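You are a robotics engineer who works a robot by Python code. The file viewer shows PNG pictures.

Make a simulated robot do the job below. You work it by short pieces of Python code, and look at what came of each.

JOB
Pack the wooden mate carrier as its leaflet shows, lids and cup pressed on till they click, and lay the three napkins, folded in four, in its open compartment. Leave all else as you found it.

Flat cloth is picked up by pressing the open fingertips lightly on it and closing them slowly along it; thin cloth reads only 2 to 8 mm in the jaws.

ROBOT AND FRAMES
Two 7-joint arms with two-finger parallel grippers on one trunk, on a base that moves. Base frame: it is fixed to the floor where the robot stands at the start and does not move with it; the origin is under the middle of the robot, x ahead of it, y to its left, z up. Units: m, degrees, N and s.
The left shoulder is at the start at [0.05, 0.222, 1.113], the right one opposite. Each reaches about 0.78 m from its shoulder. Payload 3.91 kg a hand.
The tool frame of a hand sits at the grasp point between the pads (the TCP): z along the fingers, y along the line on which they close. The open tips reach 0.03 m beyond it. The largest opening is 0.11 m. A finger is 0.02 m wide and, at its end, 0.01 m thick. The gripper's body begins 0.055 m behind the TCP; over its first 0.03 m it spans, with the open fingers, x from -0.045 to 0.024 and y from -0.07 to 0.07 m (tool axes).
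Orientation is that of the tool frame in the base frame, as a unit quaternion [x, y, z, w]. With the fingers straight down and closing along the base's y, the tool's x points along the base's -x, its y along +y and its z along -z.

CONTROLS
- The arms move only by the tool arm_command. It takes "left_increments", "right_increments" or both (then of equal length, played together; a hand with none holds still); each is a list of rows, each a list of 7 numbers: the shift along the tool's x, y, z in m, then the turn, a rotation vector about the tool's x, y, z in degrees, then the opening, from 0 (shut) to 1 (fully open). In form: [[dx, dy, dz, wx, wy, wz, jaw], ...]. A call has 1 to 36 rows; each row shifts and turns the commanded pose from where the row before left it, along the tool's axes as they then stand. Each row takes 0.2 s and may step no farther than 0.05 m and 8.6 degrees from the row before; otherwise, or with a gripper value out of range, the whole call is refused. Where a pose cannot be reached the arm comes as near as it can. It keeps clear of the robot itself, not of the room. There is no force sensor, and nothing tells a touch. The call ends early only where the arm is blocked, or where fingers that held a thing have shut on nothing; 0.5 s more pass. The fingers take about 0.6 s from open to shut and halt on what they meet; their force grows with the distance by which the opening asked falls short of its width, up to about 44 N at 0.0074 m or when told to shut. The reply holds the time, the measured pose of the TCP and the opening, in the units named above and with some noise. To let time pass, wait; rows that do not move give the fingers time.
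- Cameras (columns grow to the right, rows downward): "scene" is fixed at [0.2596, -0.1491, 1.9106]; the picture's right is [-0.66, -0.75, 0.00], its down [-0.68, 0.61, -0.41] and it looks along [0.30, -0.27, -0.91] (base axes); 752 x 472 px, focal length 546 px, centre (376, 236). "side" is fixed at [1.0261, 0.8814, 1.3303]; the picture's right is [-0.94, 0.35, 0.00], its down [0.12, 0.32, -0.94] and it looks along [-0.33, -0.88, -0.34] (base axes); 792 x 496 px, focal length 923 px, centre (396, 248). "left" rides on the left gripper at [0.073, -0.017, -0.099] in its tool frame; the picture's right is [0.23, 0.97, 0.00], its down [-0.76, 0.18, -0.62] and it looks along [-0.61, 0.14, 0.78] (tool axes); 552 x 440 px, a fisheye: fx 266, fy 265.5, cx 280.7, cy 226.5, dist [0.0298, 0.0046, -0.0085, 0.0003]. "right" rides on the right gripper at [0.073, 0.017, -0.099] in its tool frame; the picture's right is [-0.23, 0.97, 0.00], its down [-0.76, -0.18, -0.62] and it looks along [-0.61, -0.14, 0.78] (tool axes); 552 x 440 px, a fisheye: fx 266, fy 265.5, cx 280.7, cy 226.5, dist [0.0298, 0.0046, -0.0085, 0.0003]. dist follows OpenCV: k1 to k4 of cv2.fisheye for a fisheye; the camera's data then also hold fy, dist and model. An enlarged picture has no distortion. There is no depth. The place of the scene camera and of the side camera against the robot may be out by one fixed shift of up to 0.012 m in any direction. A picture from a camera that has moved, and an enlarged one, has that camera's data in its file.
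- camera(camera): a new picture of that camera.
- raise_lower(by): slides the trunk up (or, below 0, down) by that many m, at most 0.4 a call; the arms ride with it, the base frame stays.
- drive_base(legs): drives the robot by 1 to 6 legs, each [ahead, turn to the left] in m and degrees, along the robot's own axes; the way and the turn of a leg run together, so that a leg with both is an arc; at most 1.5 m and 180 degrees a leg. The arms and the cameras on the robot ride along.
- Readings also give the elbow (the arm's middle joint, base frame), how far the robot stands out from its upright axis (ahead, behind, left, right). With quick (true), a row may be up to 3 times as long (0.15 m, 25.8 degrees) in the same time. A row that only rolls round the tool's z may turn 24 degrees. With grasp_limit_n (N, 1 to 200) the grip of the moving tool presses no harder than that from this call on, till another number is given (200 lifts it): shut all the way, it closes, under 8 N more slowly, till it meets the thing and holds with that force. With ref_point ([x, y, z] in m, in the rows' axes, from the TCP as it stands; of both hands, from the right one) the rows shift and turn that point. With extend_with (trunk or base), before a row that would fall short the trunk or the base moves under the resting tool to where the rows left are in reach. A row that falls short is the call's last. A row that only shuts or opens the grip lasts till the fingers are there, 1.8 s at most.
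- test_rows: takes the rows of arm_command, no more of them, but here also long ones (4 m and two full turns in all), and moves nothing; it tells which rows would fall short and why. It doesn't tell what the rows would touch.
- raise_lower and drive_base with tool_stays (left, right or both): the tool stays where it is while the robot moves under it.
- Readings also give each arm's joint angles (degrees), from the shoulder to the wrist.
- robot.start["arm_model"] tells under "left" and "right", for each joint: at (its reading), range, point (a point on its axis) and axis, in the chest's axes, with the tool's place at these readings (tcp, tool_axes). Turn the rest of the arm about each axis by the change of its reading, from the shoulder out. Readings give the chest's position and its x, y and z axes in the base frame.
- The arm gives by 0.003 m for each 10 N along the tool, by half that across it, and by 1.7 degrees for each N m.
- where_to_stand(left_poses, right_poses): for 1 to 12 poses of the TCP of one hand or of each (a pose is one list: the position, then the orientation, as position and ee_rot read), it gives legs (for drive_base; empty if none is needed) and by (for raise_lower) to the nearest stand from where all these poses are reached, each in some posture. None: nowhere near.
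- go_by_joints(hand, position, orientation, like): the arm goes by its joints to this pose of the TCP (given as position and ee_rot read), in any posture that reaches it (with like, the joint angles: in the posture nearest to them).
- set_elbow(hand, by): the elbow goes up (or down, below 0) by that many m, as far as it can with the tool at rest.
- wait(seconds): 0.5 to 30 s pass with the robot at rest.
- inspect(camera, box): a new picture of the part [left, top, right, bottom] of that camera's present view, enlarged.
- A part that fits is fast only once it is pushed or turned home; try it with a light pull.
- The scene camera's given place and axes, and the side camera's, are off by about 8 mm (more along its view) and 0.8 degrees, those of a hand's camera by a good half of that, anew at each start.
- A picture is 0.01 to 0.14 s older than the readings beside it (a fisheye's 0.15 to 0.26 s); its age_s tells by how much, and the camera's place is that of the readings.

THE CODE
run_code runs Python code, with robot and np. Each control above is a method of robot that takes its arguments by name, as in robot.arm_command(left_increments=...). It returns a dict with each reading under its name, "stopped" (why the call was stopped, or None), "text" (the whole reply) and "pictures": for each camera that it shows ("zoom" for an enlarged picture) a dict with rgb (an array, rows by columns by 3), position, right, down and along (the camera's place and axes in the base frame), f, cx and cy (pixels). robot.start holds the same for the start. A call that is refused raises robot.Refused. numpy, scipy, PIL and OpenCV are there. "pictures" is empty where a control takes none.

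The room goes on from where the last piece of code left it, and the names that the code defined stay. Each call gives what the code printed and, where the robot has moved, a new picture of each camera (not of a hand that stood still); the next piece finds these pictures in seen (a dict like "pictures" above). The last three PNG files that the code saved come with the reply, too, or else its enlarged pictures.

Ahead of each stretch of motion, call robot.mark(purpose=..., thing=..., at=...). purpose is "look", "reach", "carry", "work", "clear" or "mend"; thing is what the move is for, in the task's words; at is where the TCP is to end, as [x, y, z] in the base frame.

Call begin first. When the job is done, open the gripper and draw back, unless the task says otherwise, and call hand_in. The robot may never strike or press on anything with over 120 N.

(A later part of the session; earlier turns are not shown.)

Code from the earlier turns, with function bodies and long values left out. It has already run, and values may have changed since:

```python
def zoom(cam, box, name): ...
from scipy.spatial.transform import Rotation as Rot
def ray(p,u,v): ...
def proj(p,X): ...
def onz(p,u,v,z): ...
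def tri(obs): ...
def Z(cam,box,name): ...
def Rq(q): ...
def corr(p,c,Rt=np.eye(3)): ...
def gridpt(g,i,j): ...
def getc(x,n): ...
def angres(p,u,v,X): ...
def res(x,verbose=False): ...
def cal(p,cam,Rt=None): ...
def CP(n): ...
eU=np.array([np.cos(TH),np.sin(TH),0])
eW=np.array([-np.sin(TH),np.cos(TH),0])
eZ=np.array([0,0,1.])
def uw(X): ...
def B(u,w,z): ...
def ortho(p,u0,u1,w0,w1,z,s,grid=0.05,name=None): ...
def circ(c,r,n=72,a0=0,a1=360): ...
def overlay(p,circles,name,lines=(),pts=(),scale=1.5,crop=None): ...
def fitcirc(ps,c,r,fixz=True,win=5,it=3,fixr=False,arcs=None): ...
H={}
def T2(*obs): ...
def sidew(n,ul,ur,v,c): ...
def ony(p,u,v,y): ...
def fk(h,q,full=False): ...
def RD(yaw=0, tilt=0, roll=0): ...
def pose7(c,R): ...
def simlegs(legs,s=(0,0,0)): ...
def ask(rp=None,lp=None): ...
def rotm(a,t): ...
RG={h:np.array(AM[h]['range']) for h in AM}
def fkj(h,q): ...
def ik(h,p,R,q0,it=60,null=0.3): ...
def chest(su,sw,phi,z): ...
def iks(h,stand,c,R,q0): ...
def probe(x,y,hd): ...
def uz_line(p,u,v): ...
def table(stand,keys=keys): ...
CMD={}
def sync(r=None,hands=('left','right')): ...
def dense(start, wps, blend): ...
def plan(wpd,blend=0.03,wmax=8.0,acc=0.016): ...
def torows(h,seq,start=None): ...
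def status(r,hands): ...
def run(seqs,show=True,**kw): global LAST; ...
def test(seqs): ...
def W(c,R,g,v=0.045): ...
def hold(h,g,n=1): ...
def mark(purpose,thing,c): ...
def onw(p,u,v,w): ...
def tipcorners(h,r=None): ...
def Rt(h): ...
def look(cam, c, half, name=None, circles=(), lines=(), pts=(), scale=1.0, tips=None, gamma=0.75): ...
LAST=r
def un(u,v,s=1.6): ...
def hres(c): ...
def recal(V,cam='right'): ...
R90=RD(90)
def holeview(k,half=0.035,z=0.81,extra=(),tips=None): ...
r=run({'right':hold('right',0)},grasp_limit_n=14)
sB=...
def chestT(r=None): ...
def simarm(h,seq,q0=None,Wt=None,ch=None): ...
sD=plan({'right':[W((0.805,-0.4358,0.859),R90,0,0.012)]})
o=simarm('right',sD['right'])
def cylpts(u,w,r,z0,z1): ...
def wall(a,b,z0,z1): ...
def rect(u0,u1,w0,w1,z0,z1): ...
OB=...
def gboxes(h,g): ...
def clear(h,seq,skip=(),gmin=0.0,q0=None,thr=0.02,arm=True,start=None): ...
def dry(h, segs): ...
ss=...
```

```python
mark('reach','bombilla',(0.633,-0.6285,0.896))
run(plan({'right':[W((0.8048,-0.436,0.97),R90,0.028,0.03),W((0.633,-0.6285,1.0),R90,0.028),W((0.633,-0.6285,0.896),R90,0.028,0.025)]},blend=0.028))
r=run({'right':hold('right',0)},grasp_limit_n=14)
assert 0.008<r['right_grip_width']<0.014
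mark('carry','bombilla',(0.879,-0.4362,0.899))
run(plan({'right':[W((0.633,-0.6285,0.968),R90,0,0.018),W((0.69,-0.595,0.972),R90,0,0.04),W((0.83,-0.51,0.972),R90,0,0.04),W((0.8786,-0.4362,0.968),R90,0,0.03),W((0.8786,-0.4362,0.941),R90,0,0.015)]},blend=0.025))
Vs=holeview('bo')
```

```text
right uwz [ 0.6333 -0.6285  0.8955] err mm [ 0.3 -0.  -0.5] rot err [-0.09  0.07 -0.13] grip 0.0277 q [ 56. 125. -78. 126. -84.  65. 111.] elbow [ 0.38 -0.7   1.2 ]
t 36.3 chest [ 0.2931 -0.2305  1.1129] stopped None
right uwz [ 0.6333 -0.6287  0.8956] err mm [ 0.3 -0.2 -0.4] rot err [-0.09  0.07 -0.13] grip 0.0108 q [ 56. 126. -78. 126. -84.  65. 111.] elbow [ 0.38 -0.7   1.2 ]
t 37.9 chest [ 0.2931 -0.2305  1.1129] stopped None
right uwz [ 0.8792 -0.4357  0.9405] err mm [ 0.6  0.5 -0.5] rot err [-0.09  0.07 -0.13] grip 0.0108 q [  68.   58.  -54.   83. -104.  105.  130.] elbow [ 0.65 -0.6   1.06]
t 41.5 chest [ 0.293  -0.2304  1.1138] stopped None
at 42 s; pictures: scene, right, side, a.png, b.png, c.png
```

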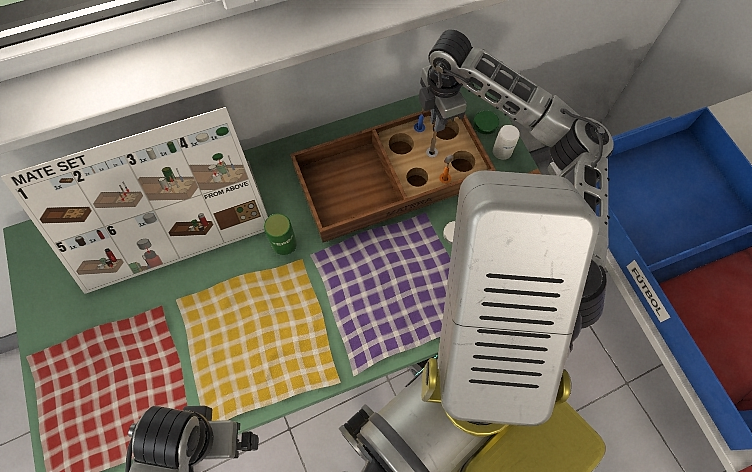

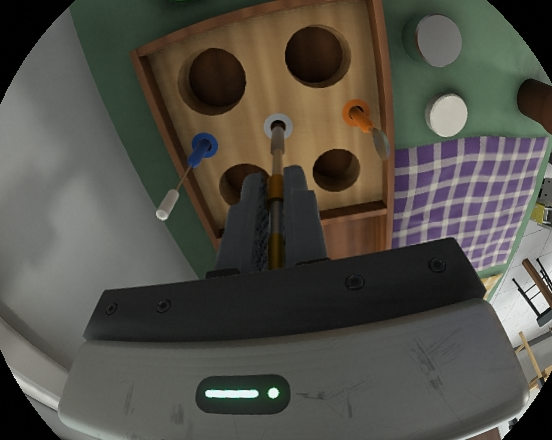

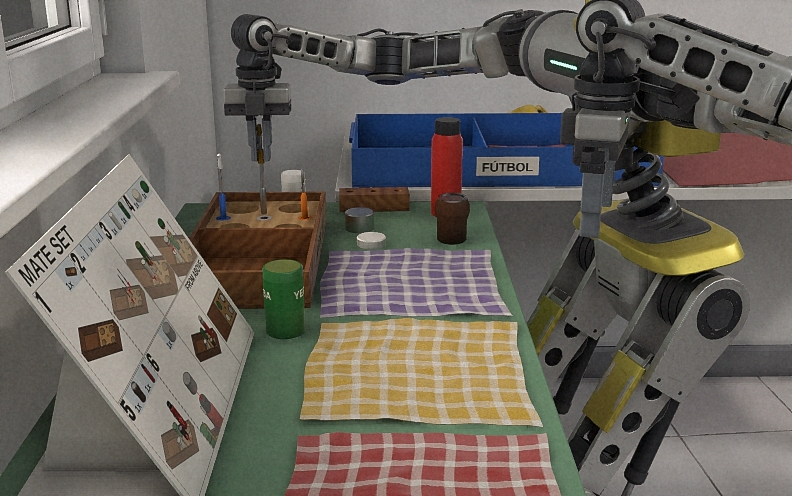

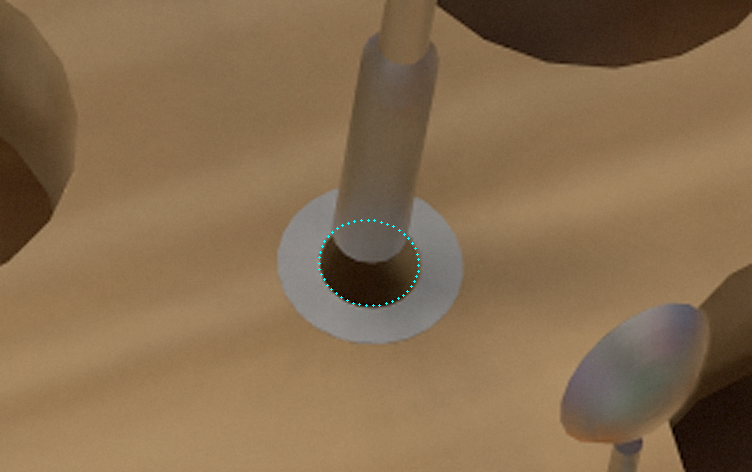

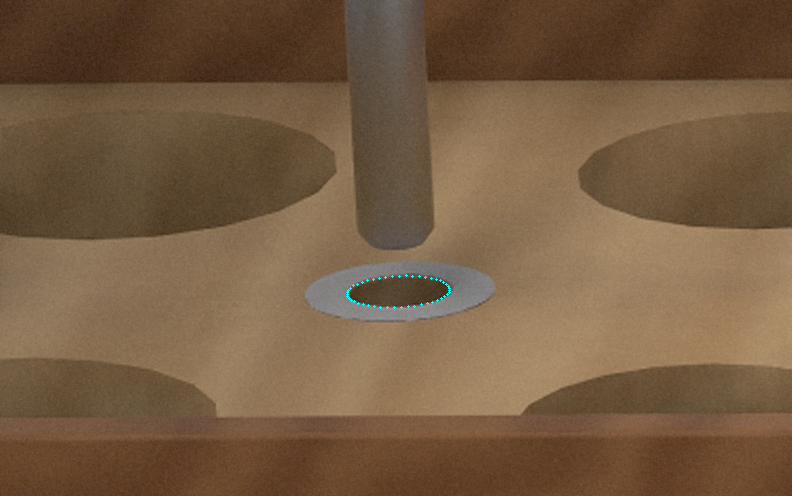

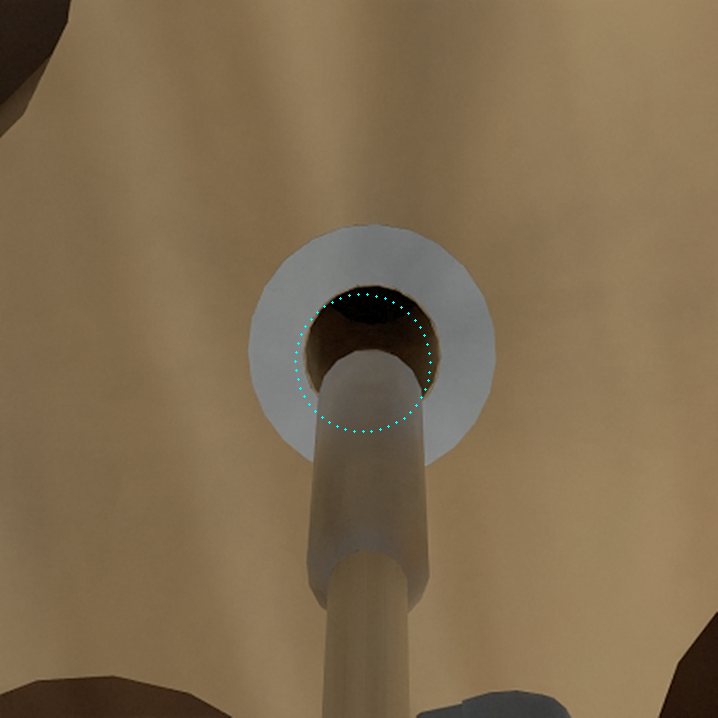

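```python
mark('carry','bombilla',(0.8783,-0.4372,0.899))
run(plan({'right':[W((0.8783,-0.4372,0.937),R90,0,0.006),W((0.8783,-0.4372,0.8985),R90,0,0.012)]},blend=0.003))
mark('clear','bombilla',(0.8783,-0.4372,0.98))
run({'right':hold('right',0.028)},show=False)
OB['bomb']=cylpts(0.8796,-0.436,0.007,0.8,0.934)
ss=dry('right',[('to sugar',[W((0.8783,-0.4372,0.995),R90,0.032,0.03),W((0.8405,-0.6104,0.95),R90,0.072),W((0.8405,-0.6104,0.846),R90,0.072,0.025)],0.028,(),0),
('carry',[W((0.8405,-0.6104,0.93),R90,0,0.03),W((0.825,-0.52,1.005),R90,0,0.04),W((0.8308,-0.378,1.005),R90,0,0.04),W((0.8308,-0.378,0.8545),R90,0,0.025)],0.04,('sugar',),0.048),
('open',[W((0.8308,-0.378,0.8545),R90,0.066,0.025),W((0.8308,-0.378,0.9),R90,0.066,0.025)],0,('sugar',),0)])
t=test({'right':ss[0]['right']+ss[1]['right']})
def heldclear(seq,rad,below,skip=(),above=0.0):
    # clearance of an upright cylinder held at the TCP, reaching 'below' under it
    best={}; prev=seq[0]
    for i,s in enumerate(seq):
        for t in (0.25,0.5,0.75,1):
            c=uw(prev[0]*(1-t)+s[0]*t)
            for k,X in OB.items():
                if k in skip: continue
                dr=np.maximum(np.hypot(X[:,0]-c[0],X[:,1]-c[1])-rad,0); dz=np.maximum(np.maximum(c[2]-below-X[:,2],X[:,2]-c[2]-above),0)
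                d=np.hypot(dr,dz).min()
                if d<best.get(k,(9,))[0]: best[k]=(round(float(d),4),i)
        prev=s
    print('  held:',{k:v for k,v in best.items() if v[0]<0.025})
heldclear(ss[1]['right'],0.024,0.086,('sugar',))
```

```text
right uwz [ 0.8789 -0.437   0.8981] err mm [ 0.6  0.2 -0.4] rot err [-0.09  0.07 -0.13] grip 0.0108 q [  63.   59.  -56.   83. -105.   99.  129.] elbow [ 0.65 -0.6   1.05]
t 42.9 chest [ 0.293  -0.2304  1.1138] stopped None
to sugar 13
  clear: {'sugar': (0.0112, 'tip', 11), 'bomb': (0.0058, 'fin', 0)}
  arm: {} elbow z min 1.05 end [ 0.56 -0.68  1.08] q [ 50.  82. -59.  81. -94.  81. 108.] margins [97. 64. 88. 59. 59.  4. 43.] maxerr 0.0000
carry 17
  clear: {'carrier': (0.0136, 'tip', 16)}
  arm: {'thermos': (0.045, 16)} elbow z min 1.03 end [ 0.64 -0.6   1.03] q [  57.   57.  -58.   95. -107.   95.  143.] margins [97. 64. 89. 47. 57.  1. 27.] maxerr 0.0000
open 5
  clear: {'carrier': (0.0122, 'tip', 1)}
  arm: {'thermos': (0.045, 0)} elbow z min 1.03 end [ 0.65 -0.59  1.04] q [  61.   57.  -56.   97. -104.  101.  144.] margins [109.  80.  89.  47.  57.  14.  28.] maxerr 0.0000
30 rows: every row is in reach
  held: {'spoon': (0.0196, 9), 'bomb': (0.0203, 8), 'carrier': (0.02, 14)}
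at 44 s; pictures: scene, right, side
```

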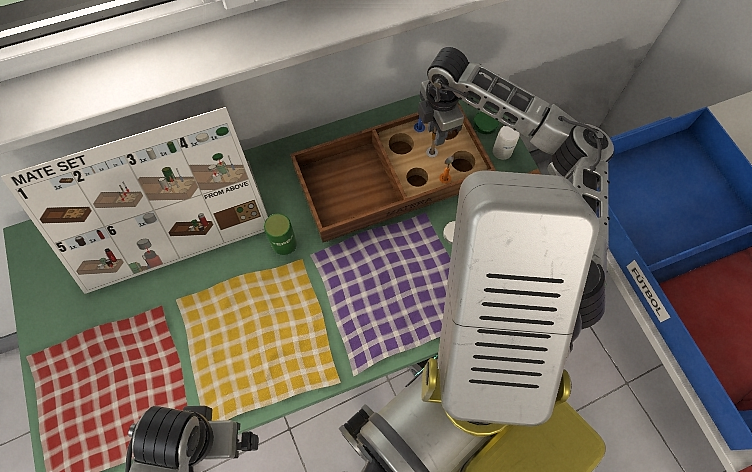

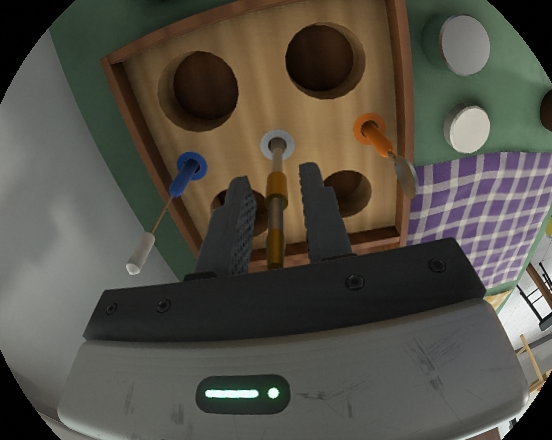

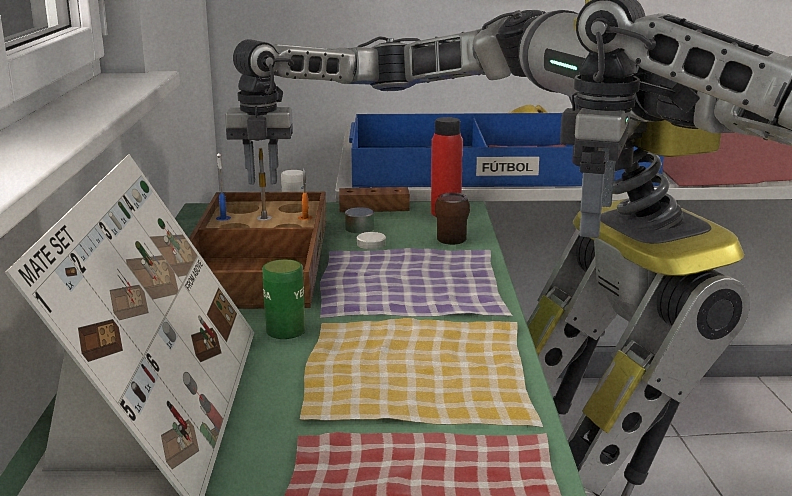

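```python
mark('reach','sugar jar',(0.8403,-0.6104,0.846))
run(plan({'right':[W((0.8783,-0.4372,0.995),R90,0.032,0.03),W((0.8403,-0.6104,0.95),R90,0.072),W((0.8403,-0.6104,0.846),R90,0.072,0.025)]},blend=0.028))
r=run({'right':hold('right',0)},grasp_limit_n=15)
assert 0.043<r['right_grip_width']<0.05
mark('carry','sugar jar',(0.8306,-0.378,0.8545))
run(plan({'right':[W((0.8403,-0.6104,0.93),R90,0,0.03),W((0.825,-0.52,1.005),R90,0,0.04),W((0.8306,-0.378,1.005),R90,0,0.04),W((0.8306,-0.378,0.896),R90,0,0.025)]},blend=0.04))
Vs=holeview('su',half=0.045)
```

```text
right uwz [ 0.8404 -0.6106  0.8448] err mm [ 0.1 -0.2 -1.2] rot err [-0.07 -0.09 -0.2 ] grip 0.0705 q [ 55.  82. -65.  81. -93.  80. 108.] elbow [ 0.56 -0.68  1.09]
t 46.9 chest [ 0.2931 -0.2306  1.1124] stopped None
right uwz [ 0.8405 -0.6105  0.8454] err mm [ 0.2 -0.1 -0.6] rot err [-0.07 -0.09 -0.2 ] grip 0.0461 q [ 55.  82. -65.  81. -93.  80. 108.] elbow [ 0.56 -0.68  1.09]
t 49.0 chest [ 0.2931 -0.2305  1.1124] stopped None
right uwz [ 0.8309 -0.3779  0.8952] err mm [ 0.3  0.1 -0.8] rot err [-0.07 -0.09 -0.2 ] grip 0.0461 q [ 72.  60. -71.  97. -99.  94. 145.] elbow [ 0.65 -0.6   1.07]
t 52.4 chest [ 0.2932 -0.2306  1.1124] stopped None
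at 52 s; pictures: scene, right, side, a.png, b.png, c.png
```

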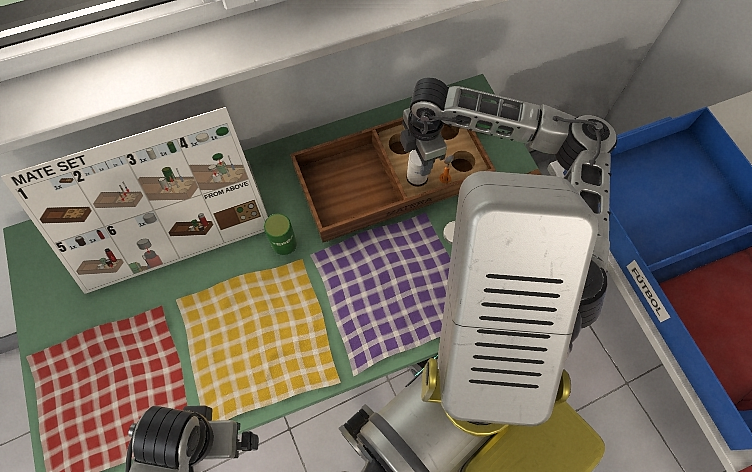

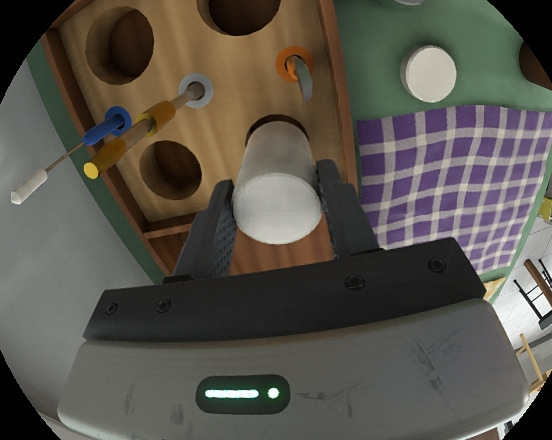

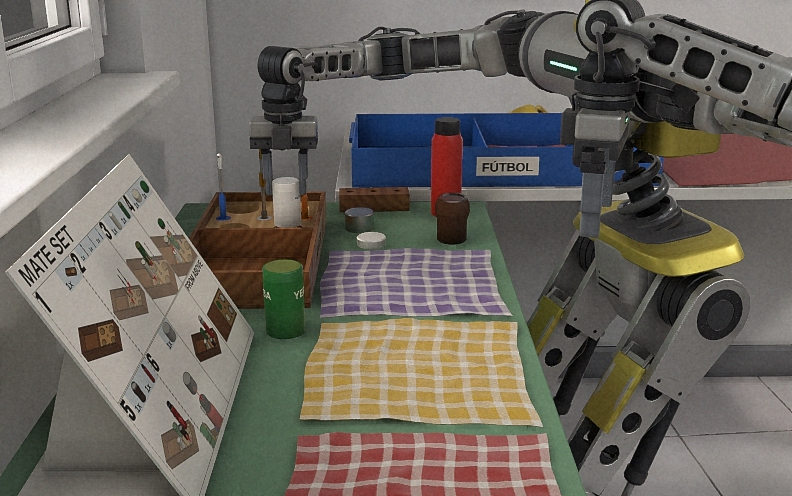

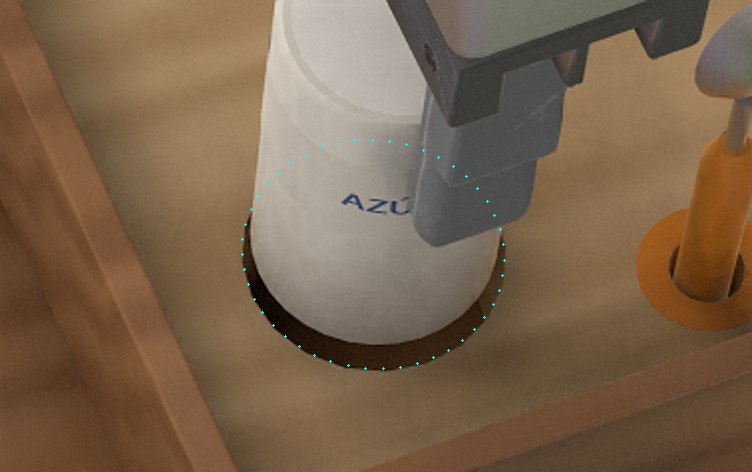

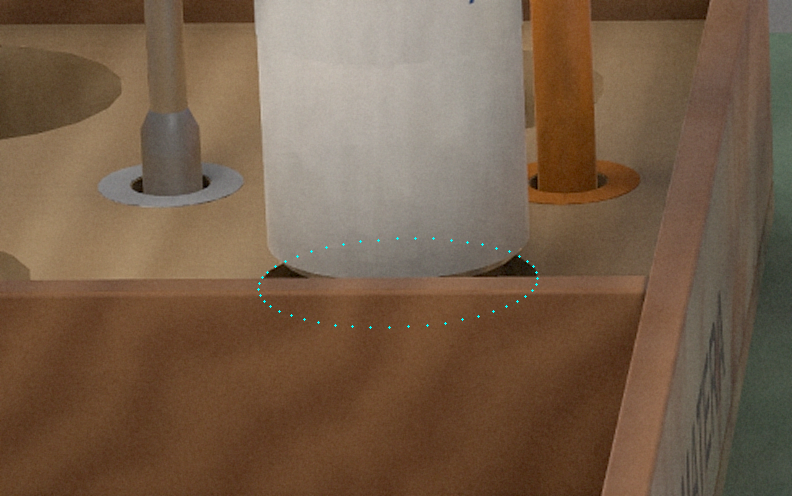

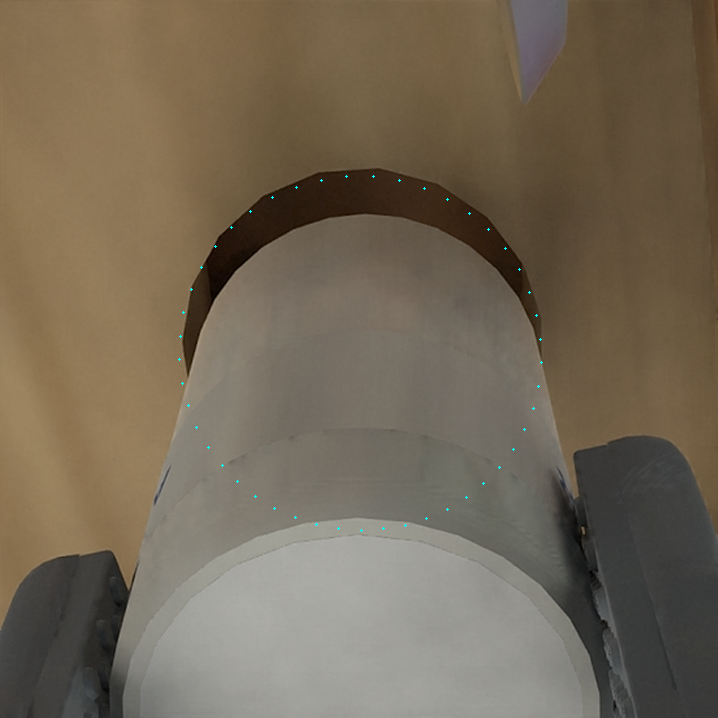

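```python
mark('carry','sugar jar',(0.8306,-0.3787,0.854))
run(plan({'right':[W((0.8306,-0.3787,0.892),R90,0,0.006),W((0.8306,-0.3787,0.8542),R90,0,0.012)]},blend=0.003))
mark('clear','sugar jar',(0.8306,-0.3787,0.92))
run({'right':hold('right',0.066)},show=False)
OB['sugar']=cylpts(0.8316,-0.3777,0.024,0.8,0.848)
R105=RD(105)
ss=dry('right',[('to yerba',[W((0.8306,-0.3787,0.92),R90,0.07,0.03),W((0.8045,-0.0447,0.935),R105,0.08),W((0.8045,-0.0447,0.868),R105,0.08,0.025)],0.028,(),0),
('carry',[W((0.8045,-0.0447,0.95),R105,0,0.03),W((0.915,-0.30,0.95),RD(93),0,0.04),W((0.9268,-0.3787,0.948),R90,0,0.03),W((0.9268,-0.3787,0.876),R90,0,0.025)],0.028,('yerba',),0.056),
('open',[W((0.9268,-0.3787,0.876),R90,0.074,0.025),W((0.9268,-0.3787,0.93),R90,0.074,0.025)],0,('yerba',),0)])
t=test({'right':ss[0]['right']+ss[1]['right']})
heldclear(ss[1]['right'],0.028,0.108,('yerba',))
```

```text
right uwz [ 0.8311 -0.379   0.8539] err mm [ 0.5 -0.3 -0.3] rot err [-0.16 -0.03 -0.2 ] grip 0.0461 q [  68.   59.  -73.   96. -102.   89.  144.] elbow [ 0.65 -0.6   1.05]
t 53.8 chest [ 0.2932 -0.2306  1.1124] stopped None
to yerba 14
  clear: {'sugar': (0.0081, 'tip', 0), 'carrier': (0.0087, 'tip', 0), 'yerba': (0.0113, 'tip', 13)}
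  arm: {} elbow z min 1.06 end [ 0.68 -0.31  1.06] q [  79.    1.  -79.   51. -106.   91.  144.] margins [86. 24. 68. 47. 58. 14. 19.] maxerr 0.0000
carry 17
  clear: {}
  arm: {} elbow z min 1.06 end [ 0.69 -0.54  1.06] q [  75.   46.  -73.   65. -102.   92.  127.] margins [84. 24. 69. 50. 59. 14. 26.] maxerr 0.0000
open 6
  clear: {}
  arm: {} elbow z min 1.06 end [ 0.69 -0.54  1.08] q [  81.   46.  -72.   66. -101.   98.  128.] margins [89. 69. 74. 63. 62. 17. 44.] maxerr 0.0000
31 rows: every row is in reach
  held: {'carrier': (0.0132, 13)}
at 55 s; pictures: scene, right, side
```

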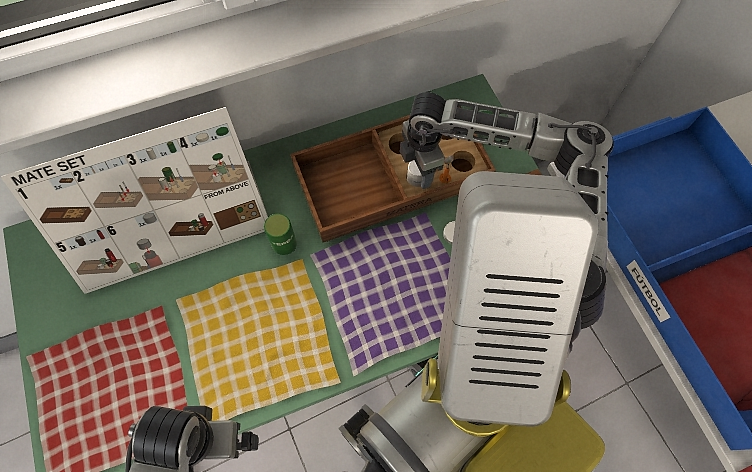

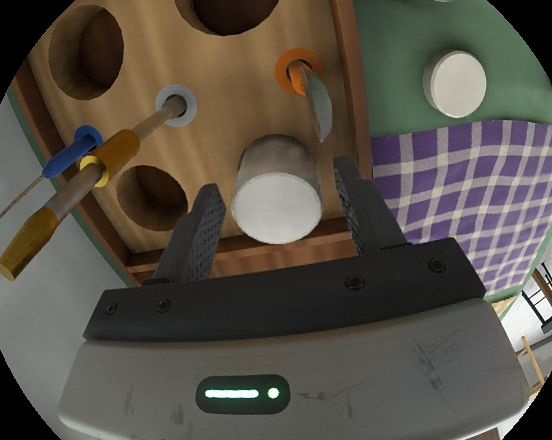

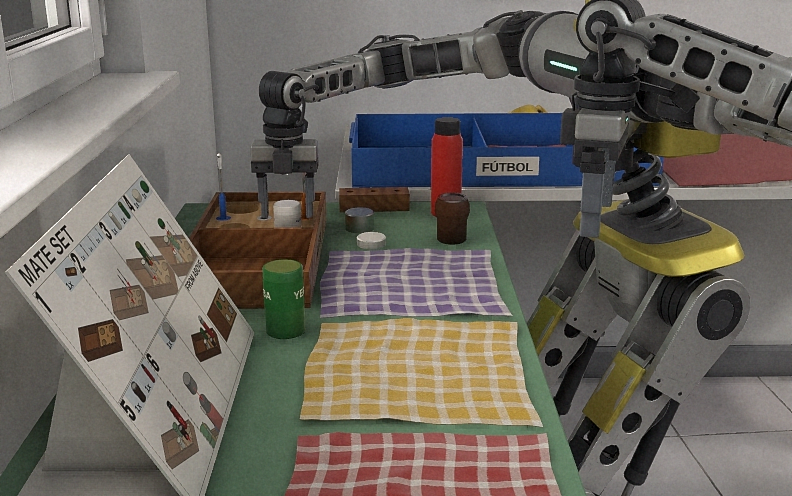

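```python
mark('reach','yerba tin',(0.8045,-0.0447,0.868))
run(ss[0])
r=run({'right':hold('right',0)},grasp_limit_n=15)
assert 0.051<r['right_grip_width']<0.059
mark('carry','yerba tin',(0.9268,-0.3787,0.876))
run(plan({'right':[W((0.8045,-0.0447,0.95),R105,0,0.03),W((0.915,-0.30,0.95),RD(93),0,0.04),W((0.9268,-0.3787,0.948),R90,0,0.03),W((0.9268,-0.3787,0.918),R90,0,0.02)]},blend=0.028))
Vs=holeview('ye',half=0.05)
```

```text
right uwz [ 0.8049 -0.0442  0.8672] err mm [ 0.4  0.5 -0.8] rot err [-0.1   0.05 -0.12] grip 0.0802 q [  79.    0.  -80.   51. -105.   91.  144.] elbow [ 0.68 -0.31  1.06]
t 57.7 chest [ 0.2931 -0.2305  1.1122] stopped None
right uwz [ 0.8051 -0.0445  0.867 ] err mm [ 0.6  0.2 -1. ] rot err [-0.1   0.05 -0.12] grip 0.0553 q [  79.    0.  -80.   51. -105.   91.  144.] elbow [ 0.68 -0.31  1.06]
t 59.8 chest [ 0.2931 -0.2305  1.1122] stopped None
right uwz [ 0.9278 -0.3792  0.9167] err mm [ 1.  -0.5 -1.3] rot err [-0.21  0.29  0.12] grip 0.0553 q [  80.   46.  -73.   65. -100.   96.  127.] elbow [ 0.69 -0.54  1.08]
t 63.4 chest [ 0.2932 -0.2306  1.1122] stopped None
at 63 s; pictures: scene, right, side, a.png, b.png, c.png
```

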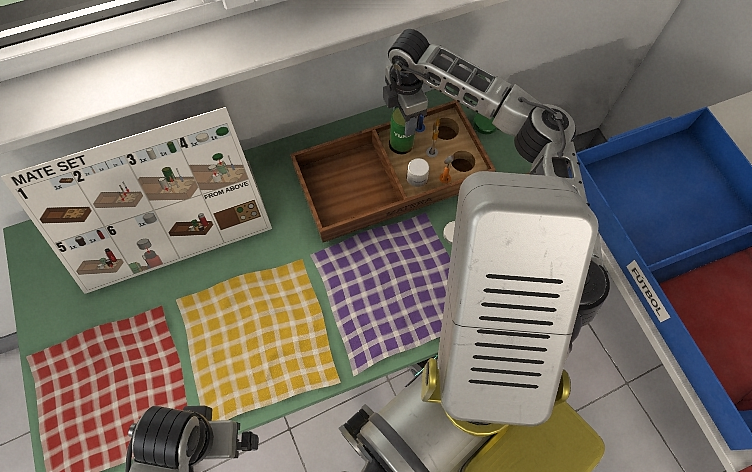

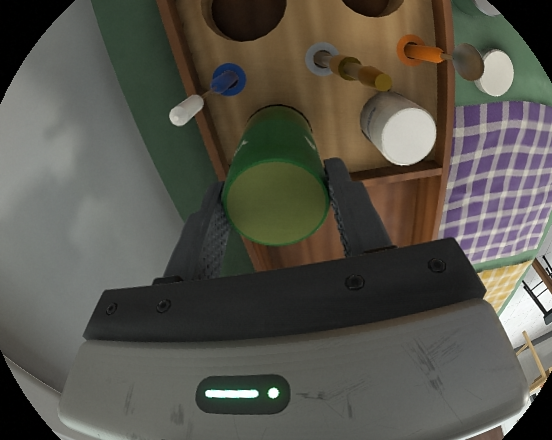

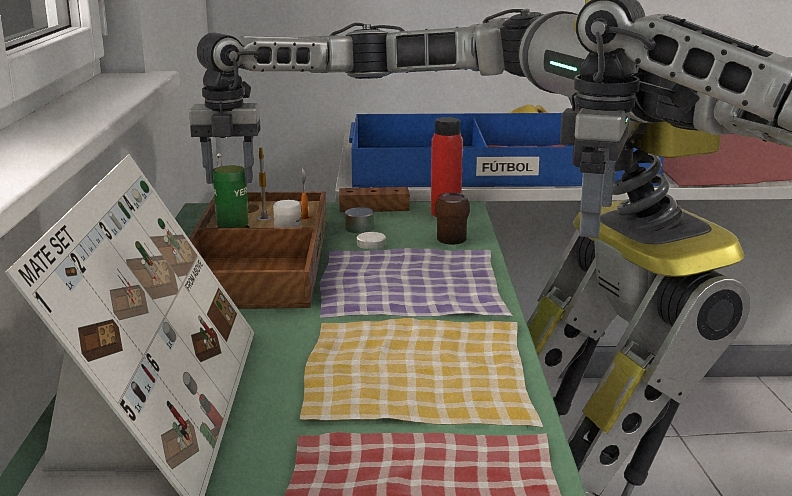

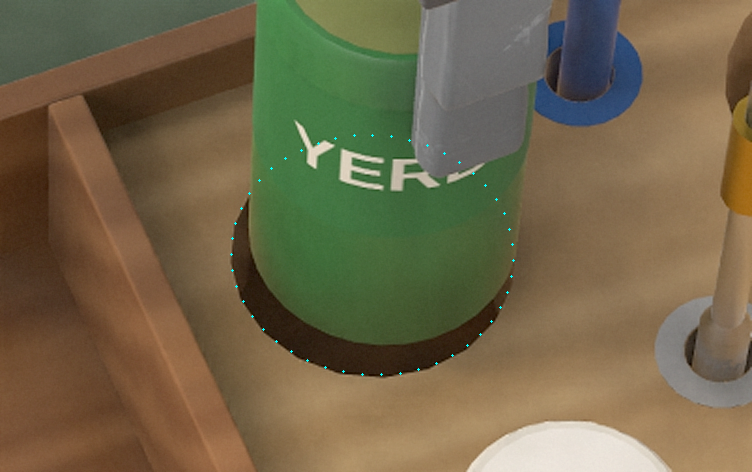

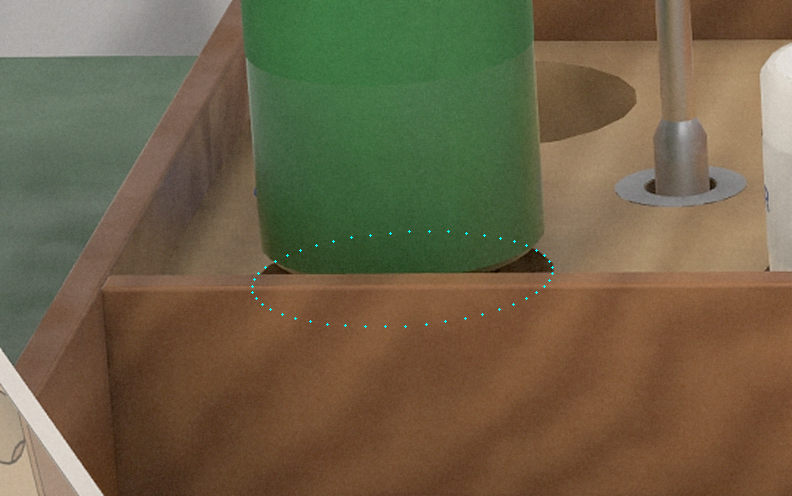

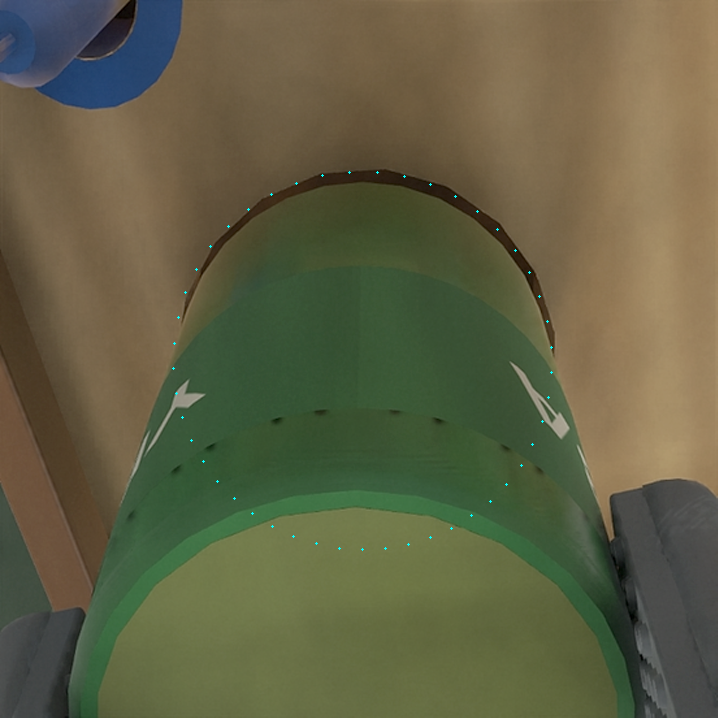

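```python
mark('carry','yerba tin',(0.9268,-0.377,0.876))
run(plan({'right':[W((0.9268,-0.377,0.9155),R90,0,0.004),W((0.9268,-0.377,0.8765),R90,0,0.012)]},blend=0.002))
mark('clear','yerba tin',(0.9268,-0.377,0.93))
run({'right':hold('right',0.074)},show=False)
OB['yerba']=cylpts(0.9278,-0.3782,0.028,0.8,0.868)
V=look('right',(0.88,-0.378,0.86),0.09,'a.png',circles=[((0.9278,-0.3782,0.868),0.0255),((0.8316,-0.3777,0.848),0.0215)],scale=1.5)
ss=dry('right',[('to wlid',[W((0.9268,-0.377,0.935),R90,0.074,0.03),W((0.74,-0.39,0.92),RD(97),0.074),W((0.685,-0.4097,0.87),R105,0.074,0.035),W((0.685,-0.4097,0.7935),R105,0.074,0.025)],0.028,(),0),
('carry',[W((0.685,-0.4097,0.87),R105,0,0.03),W((0.76,-0.385,0.915),RD(97),0,0.04),W((0.8306,-0.3785,0.912),R90,0,0.03),W((0.8306,-0.3785,0.869),R90,0,0.025)],0.028,('wlid',),0.053)])
t=test({'right':ss[0]['right']+ss[1]['right']})
heldclear(ss[1]['right'],0.0265,0.033,('wlid','sugar'))
```

```text
right uwz [ 0.9273 -0.377   0.8754] err mm [ 0.5  0.  -1.1] rot err [-0.21  0.29  0.12] grip 0.0553 q [  76.   45.  -74.   64. -101.   91.  127.] elbow [ 0.69 -0.54  1.06]
t 64.9 chest [ 0.2932 -0.2306  1.1122] stopped None
to wlid 13
  clear: {'wlid': (0.0095, 'tip', 11), 'yerba': (0.0079, 'tip', 1)}
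  arm: {} elbow z min 1.07 end [ 0.58 -0.67  1.07] q [  57.   77.  -83.  127. -111.   75.  147.] margins [89. 67. 64. 13. 53. 17. 22.] maxerr 0.0000
carry 11
  clear: {'sugar': (0.0015, 'tip', 9)}
  arm: {} elbow z min 1.06 end [ 0.65 -0.6   1.06] q [  70.   60.  -74.   96. -100.   90.  145.] margins [96. 67. 65. 13. 54. 19. 24.] maxerr 0.0000
24 rows: every row is in reach
  held: {'spoon': (0.0172, 7), 'carrier': (0.0241, 10)}
at 66 s; pictures: scene, right, side, a.png
```

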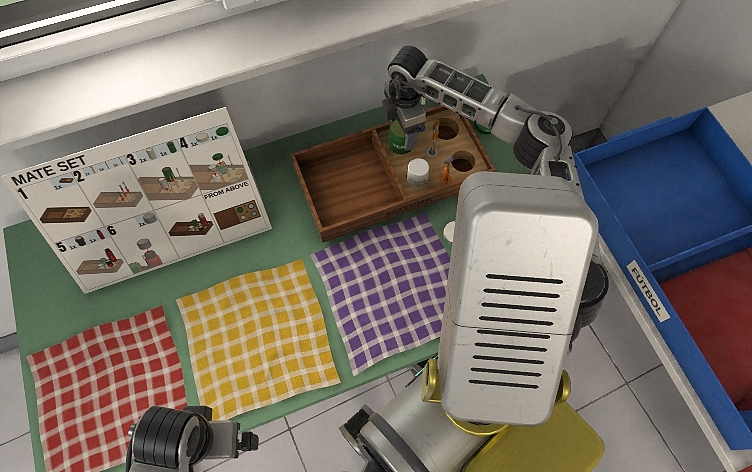

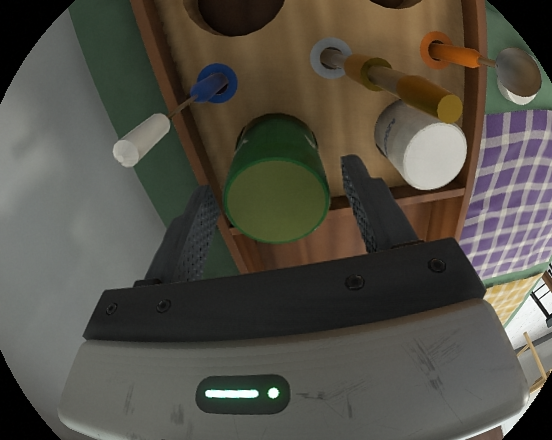

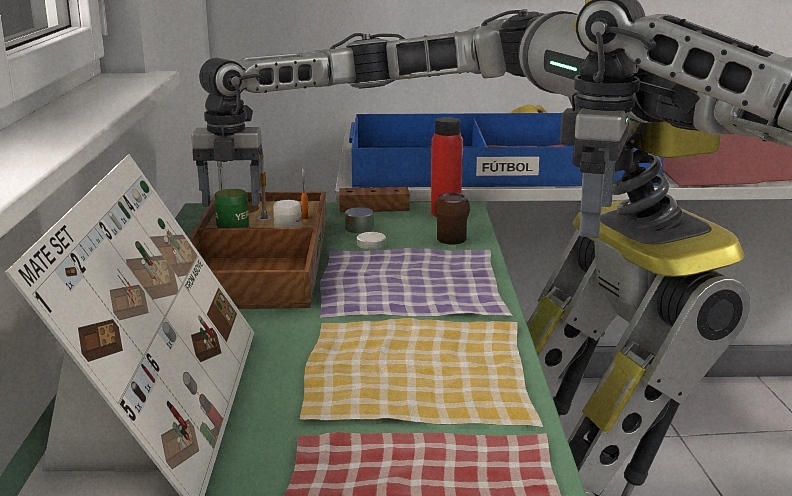

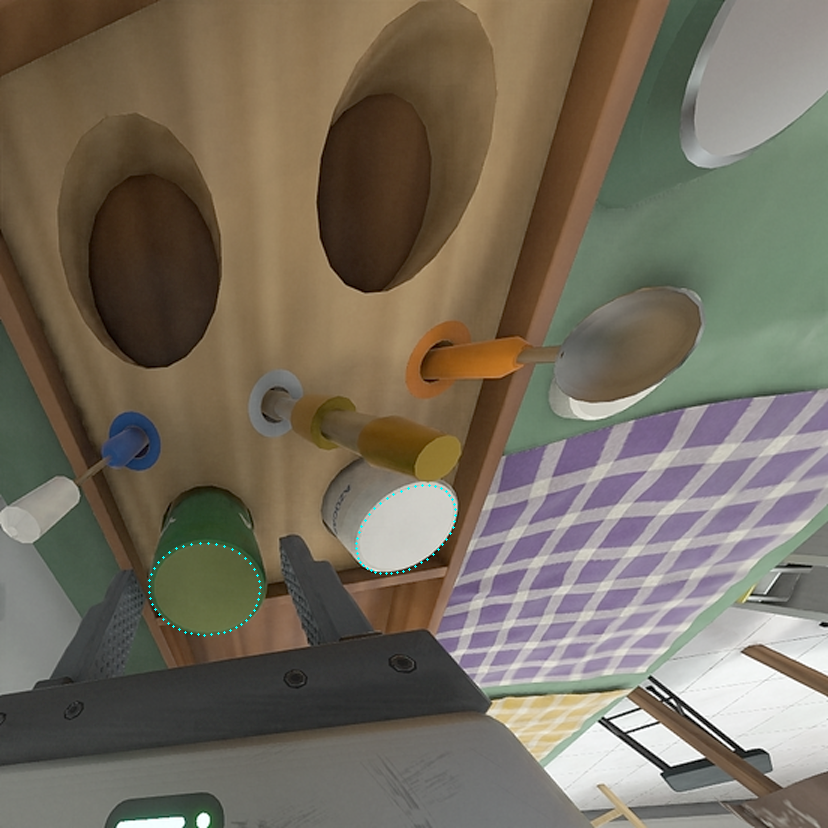

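```python
Vy=look('right',(0.9278,-0.3782,0.868),0.04); print('yerba top (hand)',fitcirc([Vy],(0.9278,-0.3782,0.868),0.0255,win=10))
Vq=look('scene',(0.8316,-0.3777,0.848),0.05); Vq2=look('side',(0.8316,-0.3777,0.848),0.05); SU=fitcirc([Vq,Vq2],(0.8316,-0.3777,0.848),0.0215,fixz=False,win=5); print('sugar top',SU)
mark('reach','white lid',(0.685,-0.4097,0.7935))
run(ss[0])
r=run({'right':hold('right',0)},grasp_limit_n=30)
assert 0.048<r['right_grip_width']<0.056
mark('carry','white lid',(0.8306,-0.3785,0.886))
run(plan({'right':[W((0.685,-0.4097,0.87),R105,0,0.03),W((0.76,-0.385,0.915),RD(97),0,0.04),W((0.8306,-0.3785,0.912),R90,0,0.03),W((0.8306,-0.3785,0.887),R90,0,0.015)]},blend=0.028))
def lidview(c,rl,zl,half=0.04):
    cs=[((c[0],c[1],zl),rl)]
    return look('scene',c,half*1.5,'a.png',circles=cs),look('side',c,half*1.5,'b.png',circles=cs),look('right',c,half,'c.png',circles=cs,scale=1.3)
Vs=lidview((SU[0][0],SU[0][1],0.855),0.0249,0.8687)
```

```text
yerba top (hand) (array([ 0.9263, -0.3777,  0.868 ]), np.float64(0.02522343034596132), 1.08976082847507)
sugar top (array([ 0.8318, -0.3776,  0.8484]), np.float64(0.02123256600132684), 1.198399973051053)
right uwz [ 0.6851 -0.4099  0.7927] err mm [ 0.1 -0.2 -0.8] rot err [ 0.15  0.05 -0.12] grip 0.0742 q [  54.   77.  -79.  126. -112.   75.  147.] elbow [ 0.58 -0.67  1.06]
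t 68.6 chest [ 0.2931 -0.2305  1.1122] stopped None
right uwz [ 0.685  -0.4098  0.7932] err mm [-0.  -0.1 -0.3] rot err [ 0.15  0.05 -0.12] grip 0.0513 q [  54.   77.  -79.  126. -112.   75.  147.] elbow [ 0.58 -0.67  1.06]
t 69.5 chest [ 0.2931 -0.2305  1.1122] stopped None
right uwz [ 0.831  -0.3787  0.8868] err mm [ 0.4 -0.2 -0.2] rot err [-0.16 -0.03  0.12] grip 0.0513 q [ 71.  60. -71.  97. -99.  93. 145.] elbow [ 0.65 -0.6   1.06]
t 72.2 chest [ 0.2931 -0.2305  1.1134] stopped None
at 72 s; pictures: scene, right, side, a.png, b.png, c.png
```

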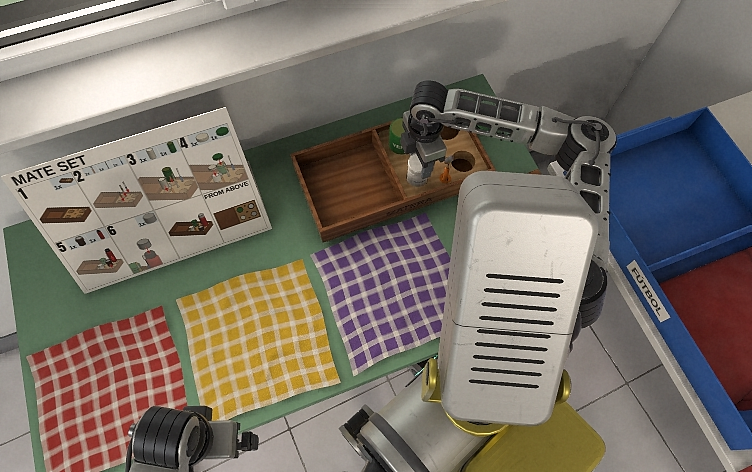

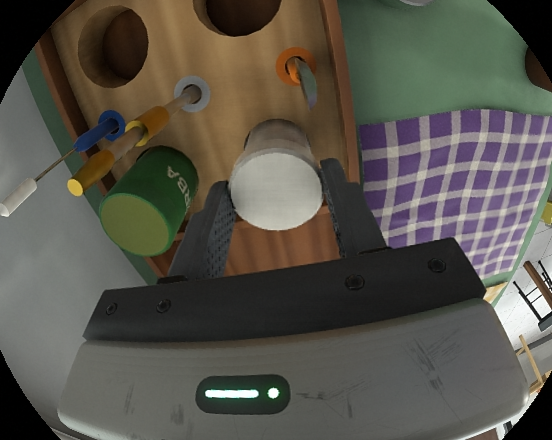

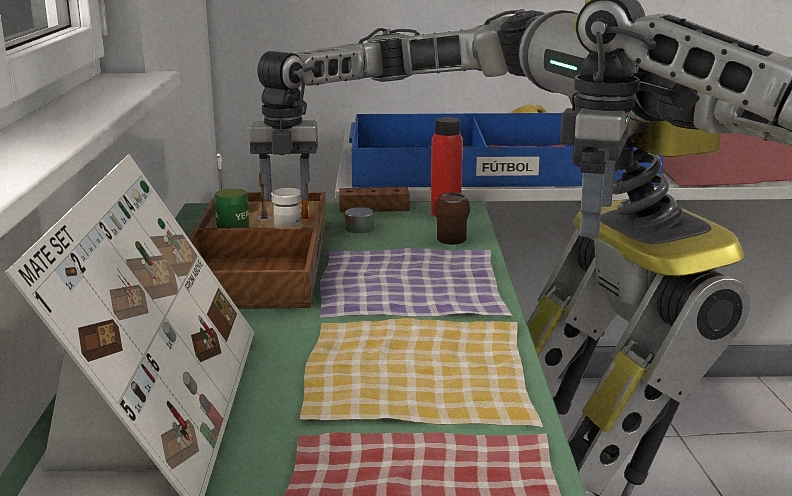

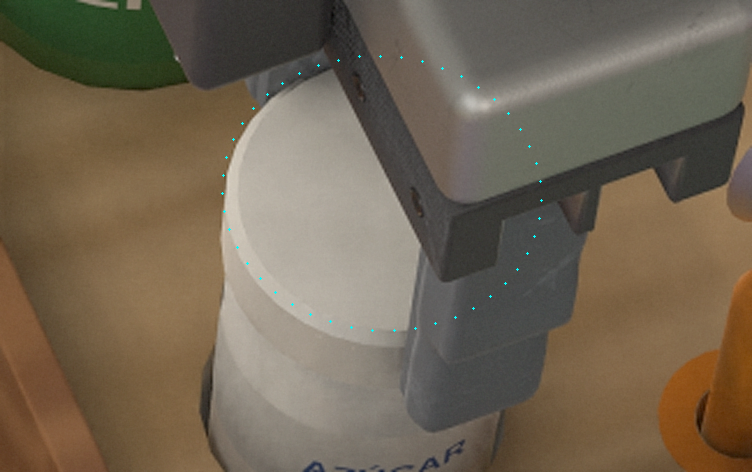

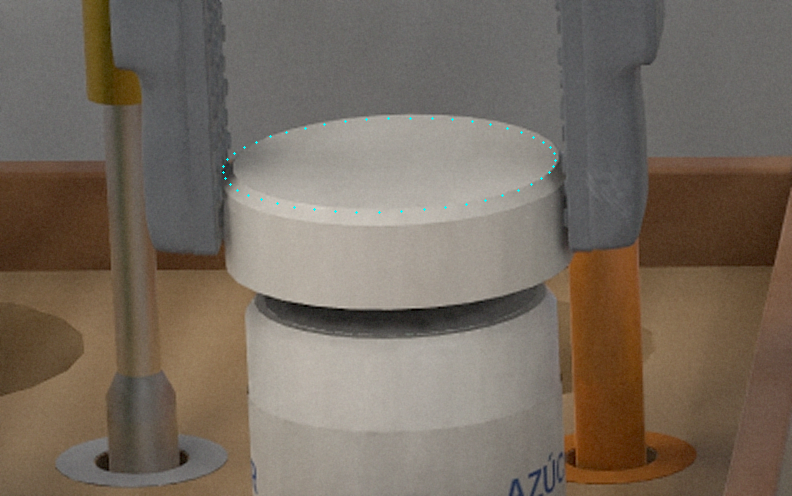

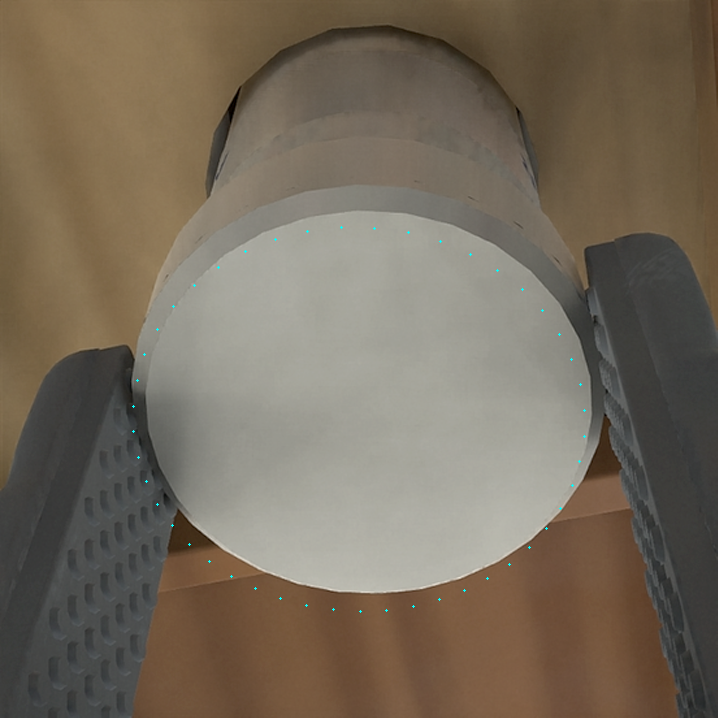

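```python
print('lid scene+side',fitcirc([Vs[0],Vs[1]],(0.8308,-0.3792,0.8692),0.0245,fixz=False,win=5,arcs=[(75,200),(0,357)]))
print('lid hand',fitcirc([Vs[2]],(0.8308,-0.3795,0.8692),0.0245,win=8))
overlay(Vq,[(SU[0],SU[1]),((*SU[0][:2],0.8465),0.0237),(H['su'][0],H['su'][1])],'a.png',scale=1.2); overlay(Vq2,[(SU[0],SU[1]),((*SU[0][:2],0.8465),0.0237)],'b.png',scale=1.2)
overlay(Vs[0],[((0.8308,-0.3792,0.8692),0.0245),((0.8308,-0.3792,0.867),0.0264),((0.8308,-0.3792,0.8542),0.0264)],'c.png',scale=1.2)
```

```text
lid scene+side (array([ 0.8308, -0.3793,  0.8687]), np.float64(0.024614037736699682), 0.5093752498913561)
lid hand (array([ 0.8301, -0.3798,  0.8692]), np.float64(0.02423792645040429), 0.40539353155396307)
at 72 s; pictures: a.png, b.png, c.png
```

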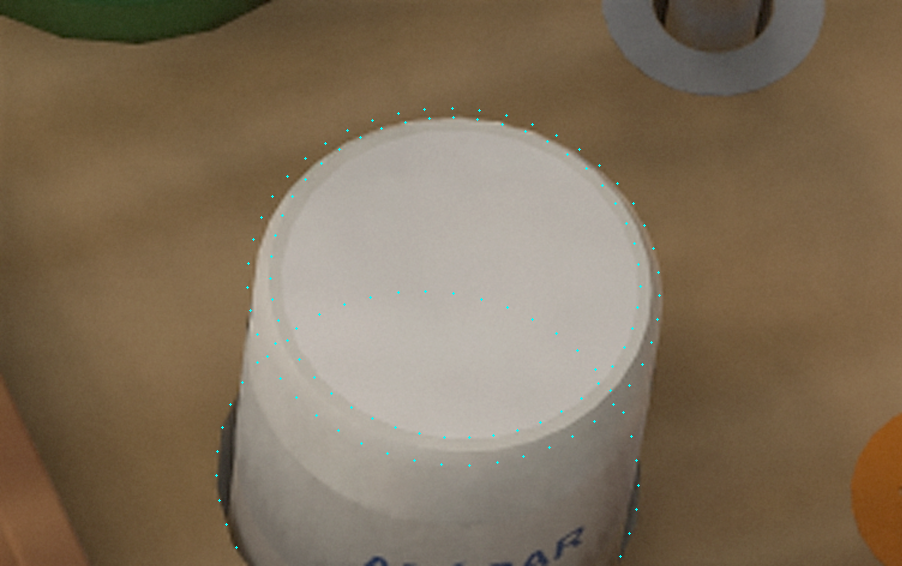

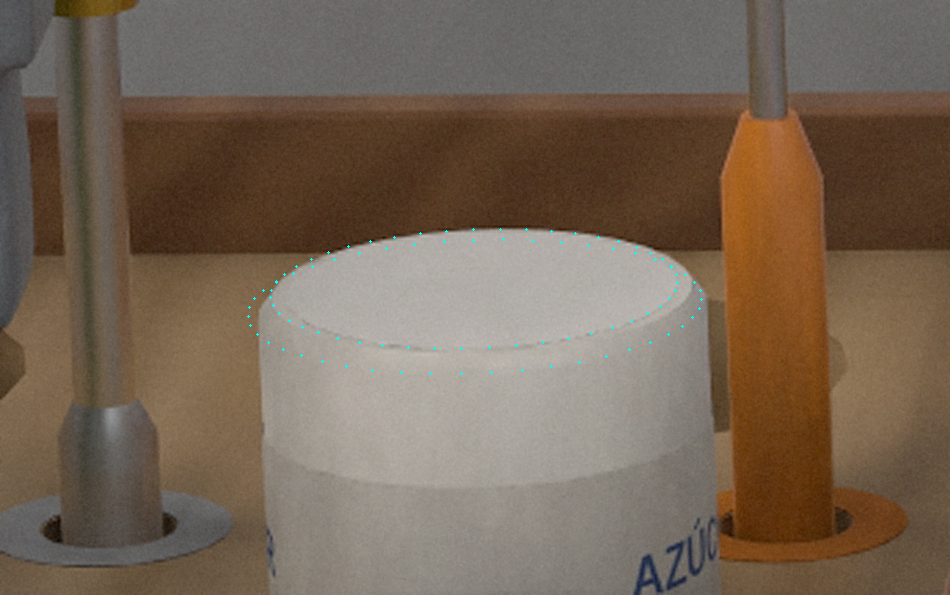

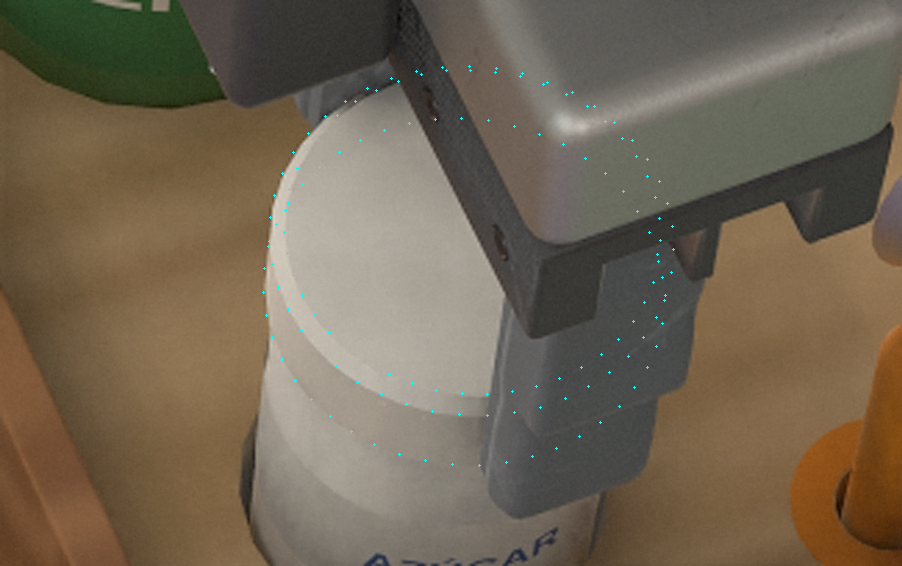

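```python
mark('work','white lid',(0.8308,-0.3772,0.869))
run(plan({'right':[W((0.8308,-0.3772,0.8855),R90,0,0.004),W((0.8308,-0.3772,0.861),R90,0,0.005)]},blend=0.001))
cs=[((0.831,-0.3779,0.851),0.0246)]
a=look('side',(0.831,-0.378,0.845),0.06,'a.png',circles=cs); b=look('right',(0.831,-0.378,0.845),0.04,'b.png',circles=cs)
```

```text
right uwz [ 0.8315 -0.3769  0.8711] err mm [ 0.7  0.3 10.1] rot err [ 0.05 -0.32 -0.04] grip 0.0513 q [  69.   59.  -72.   96. -101.   91.  144.] elbow [ 0.65 -0.6   1.06]
t 73.7 chest [ 0.2913 -0.2303  1.1137] stopped None
at 74 s; pictures: scene, right, side, a.png, b.png
```

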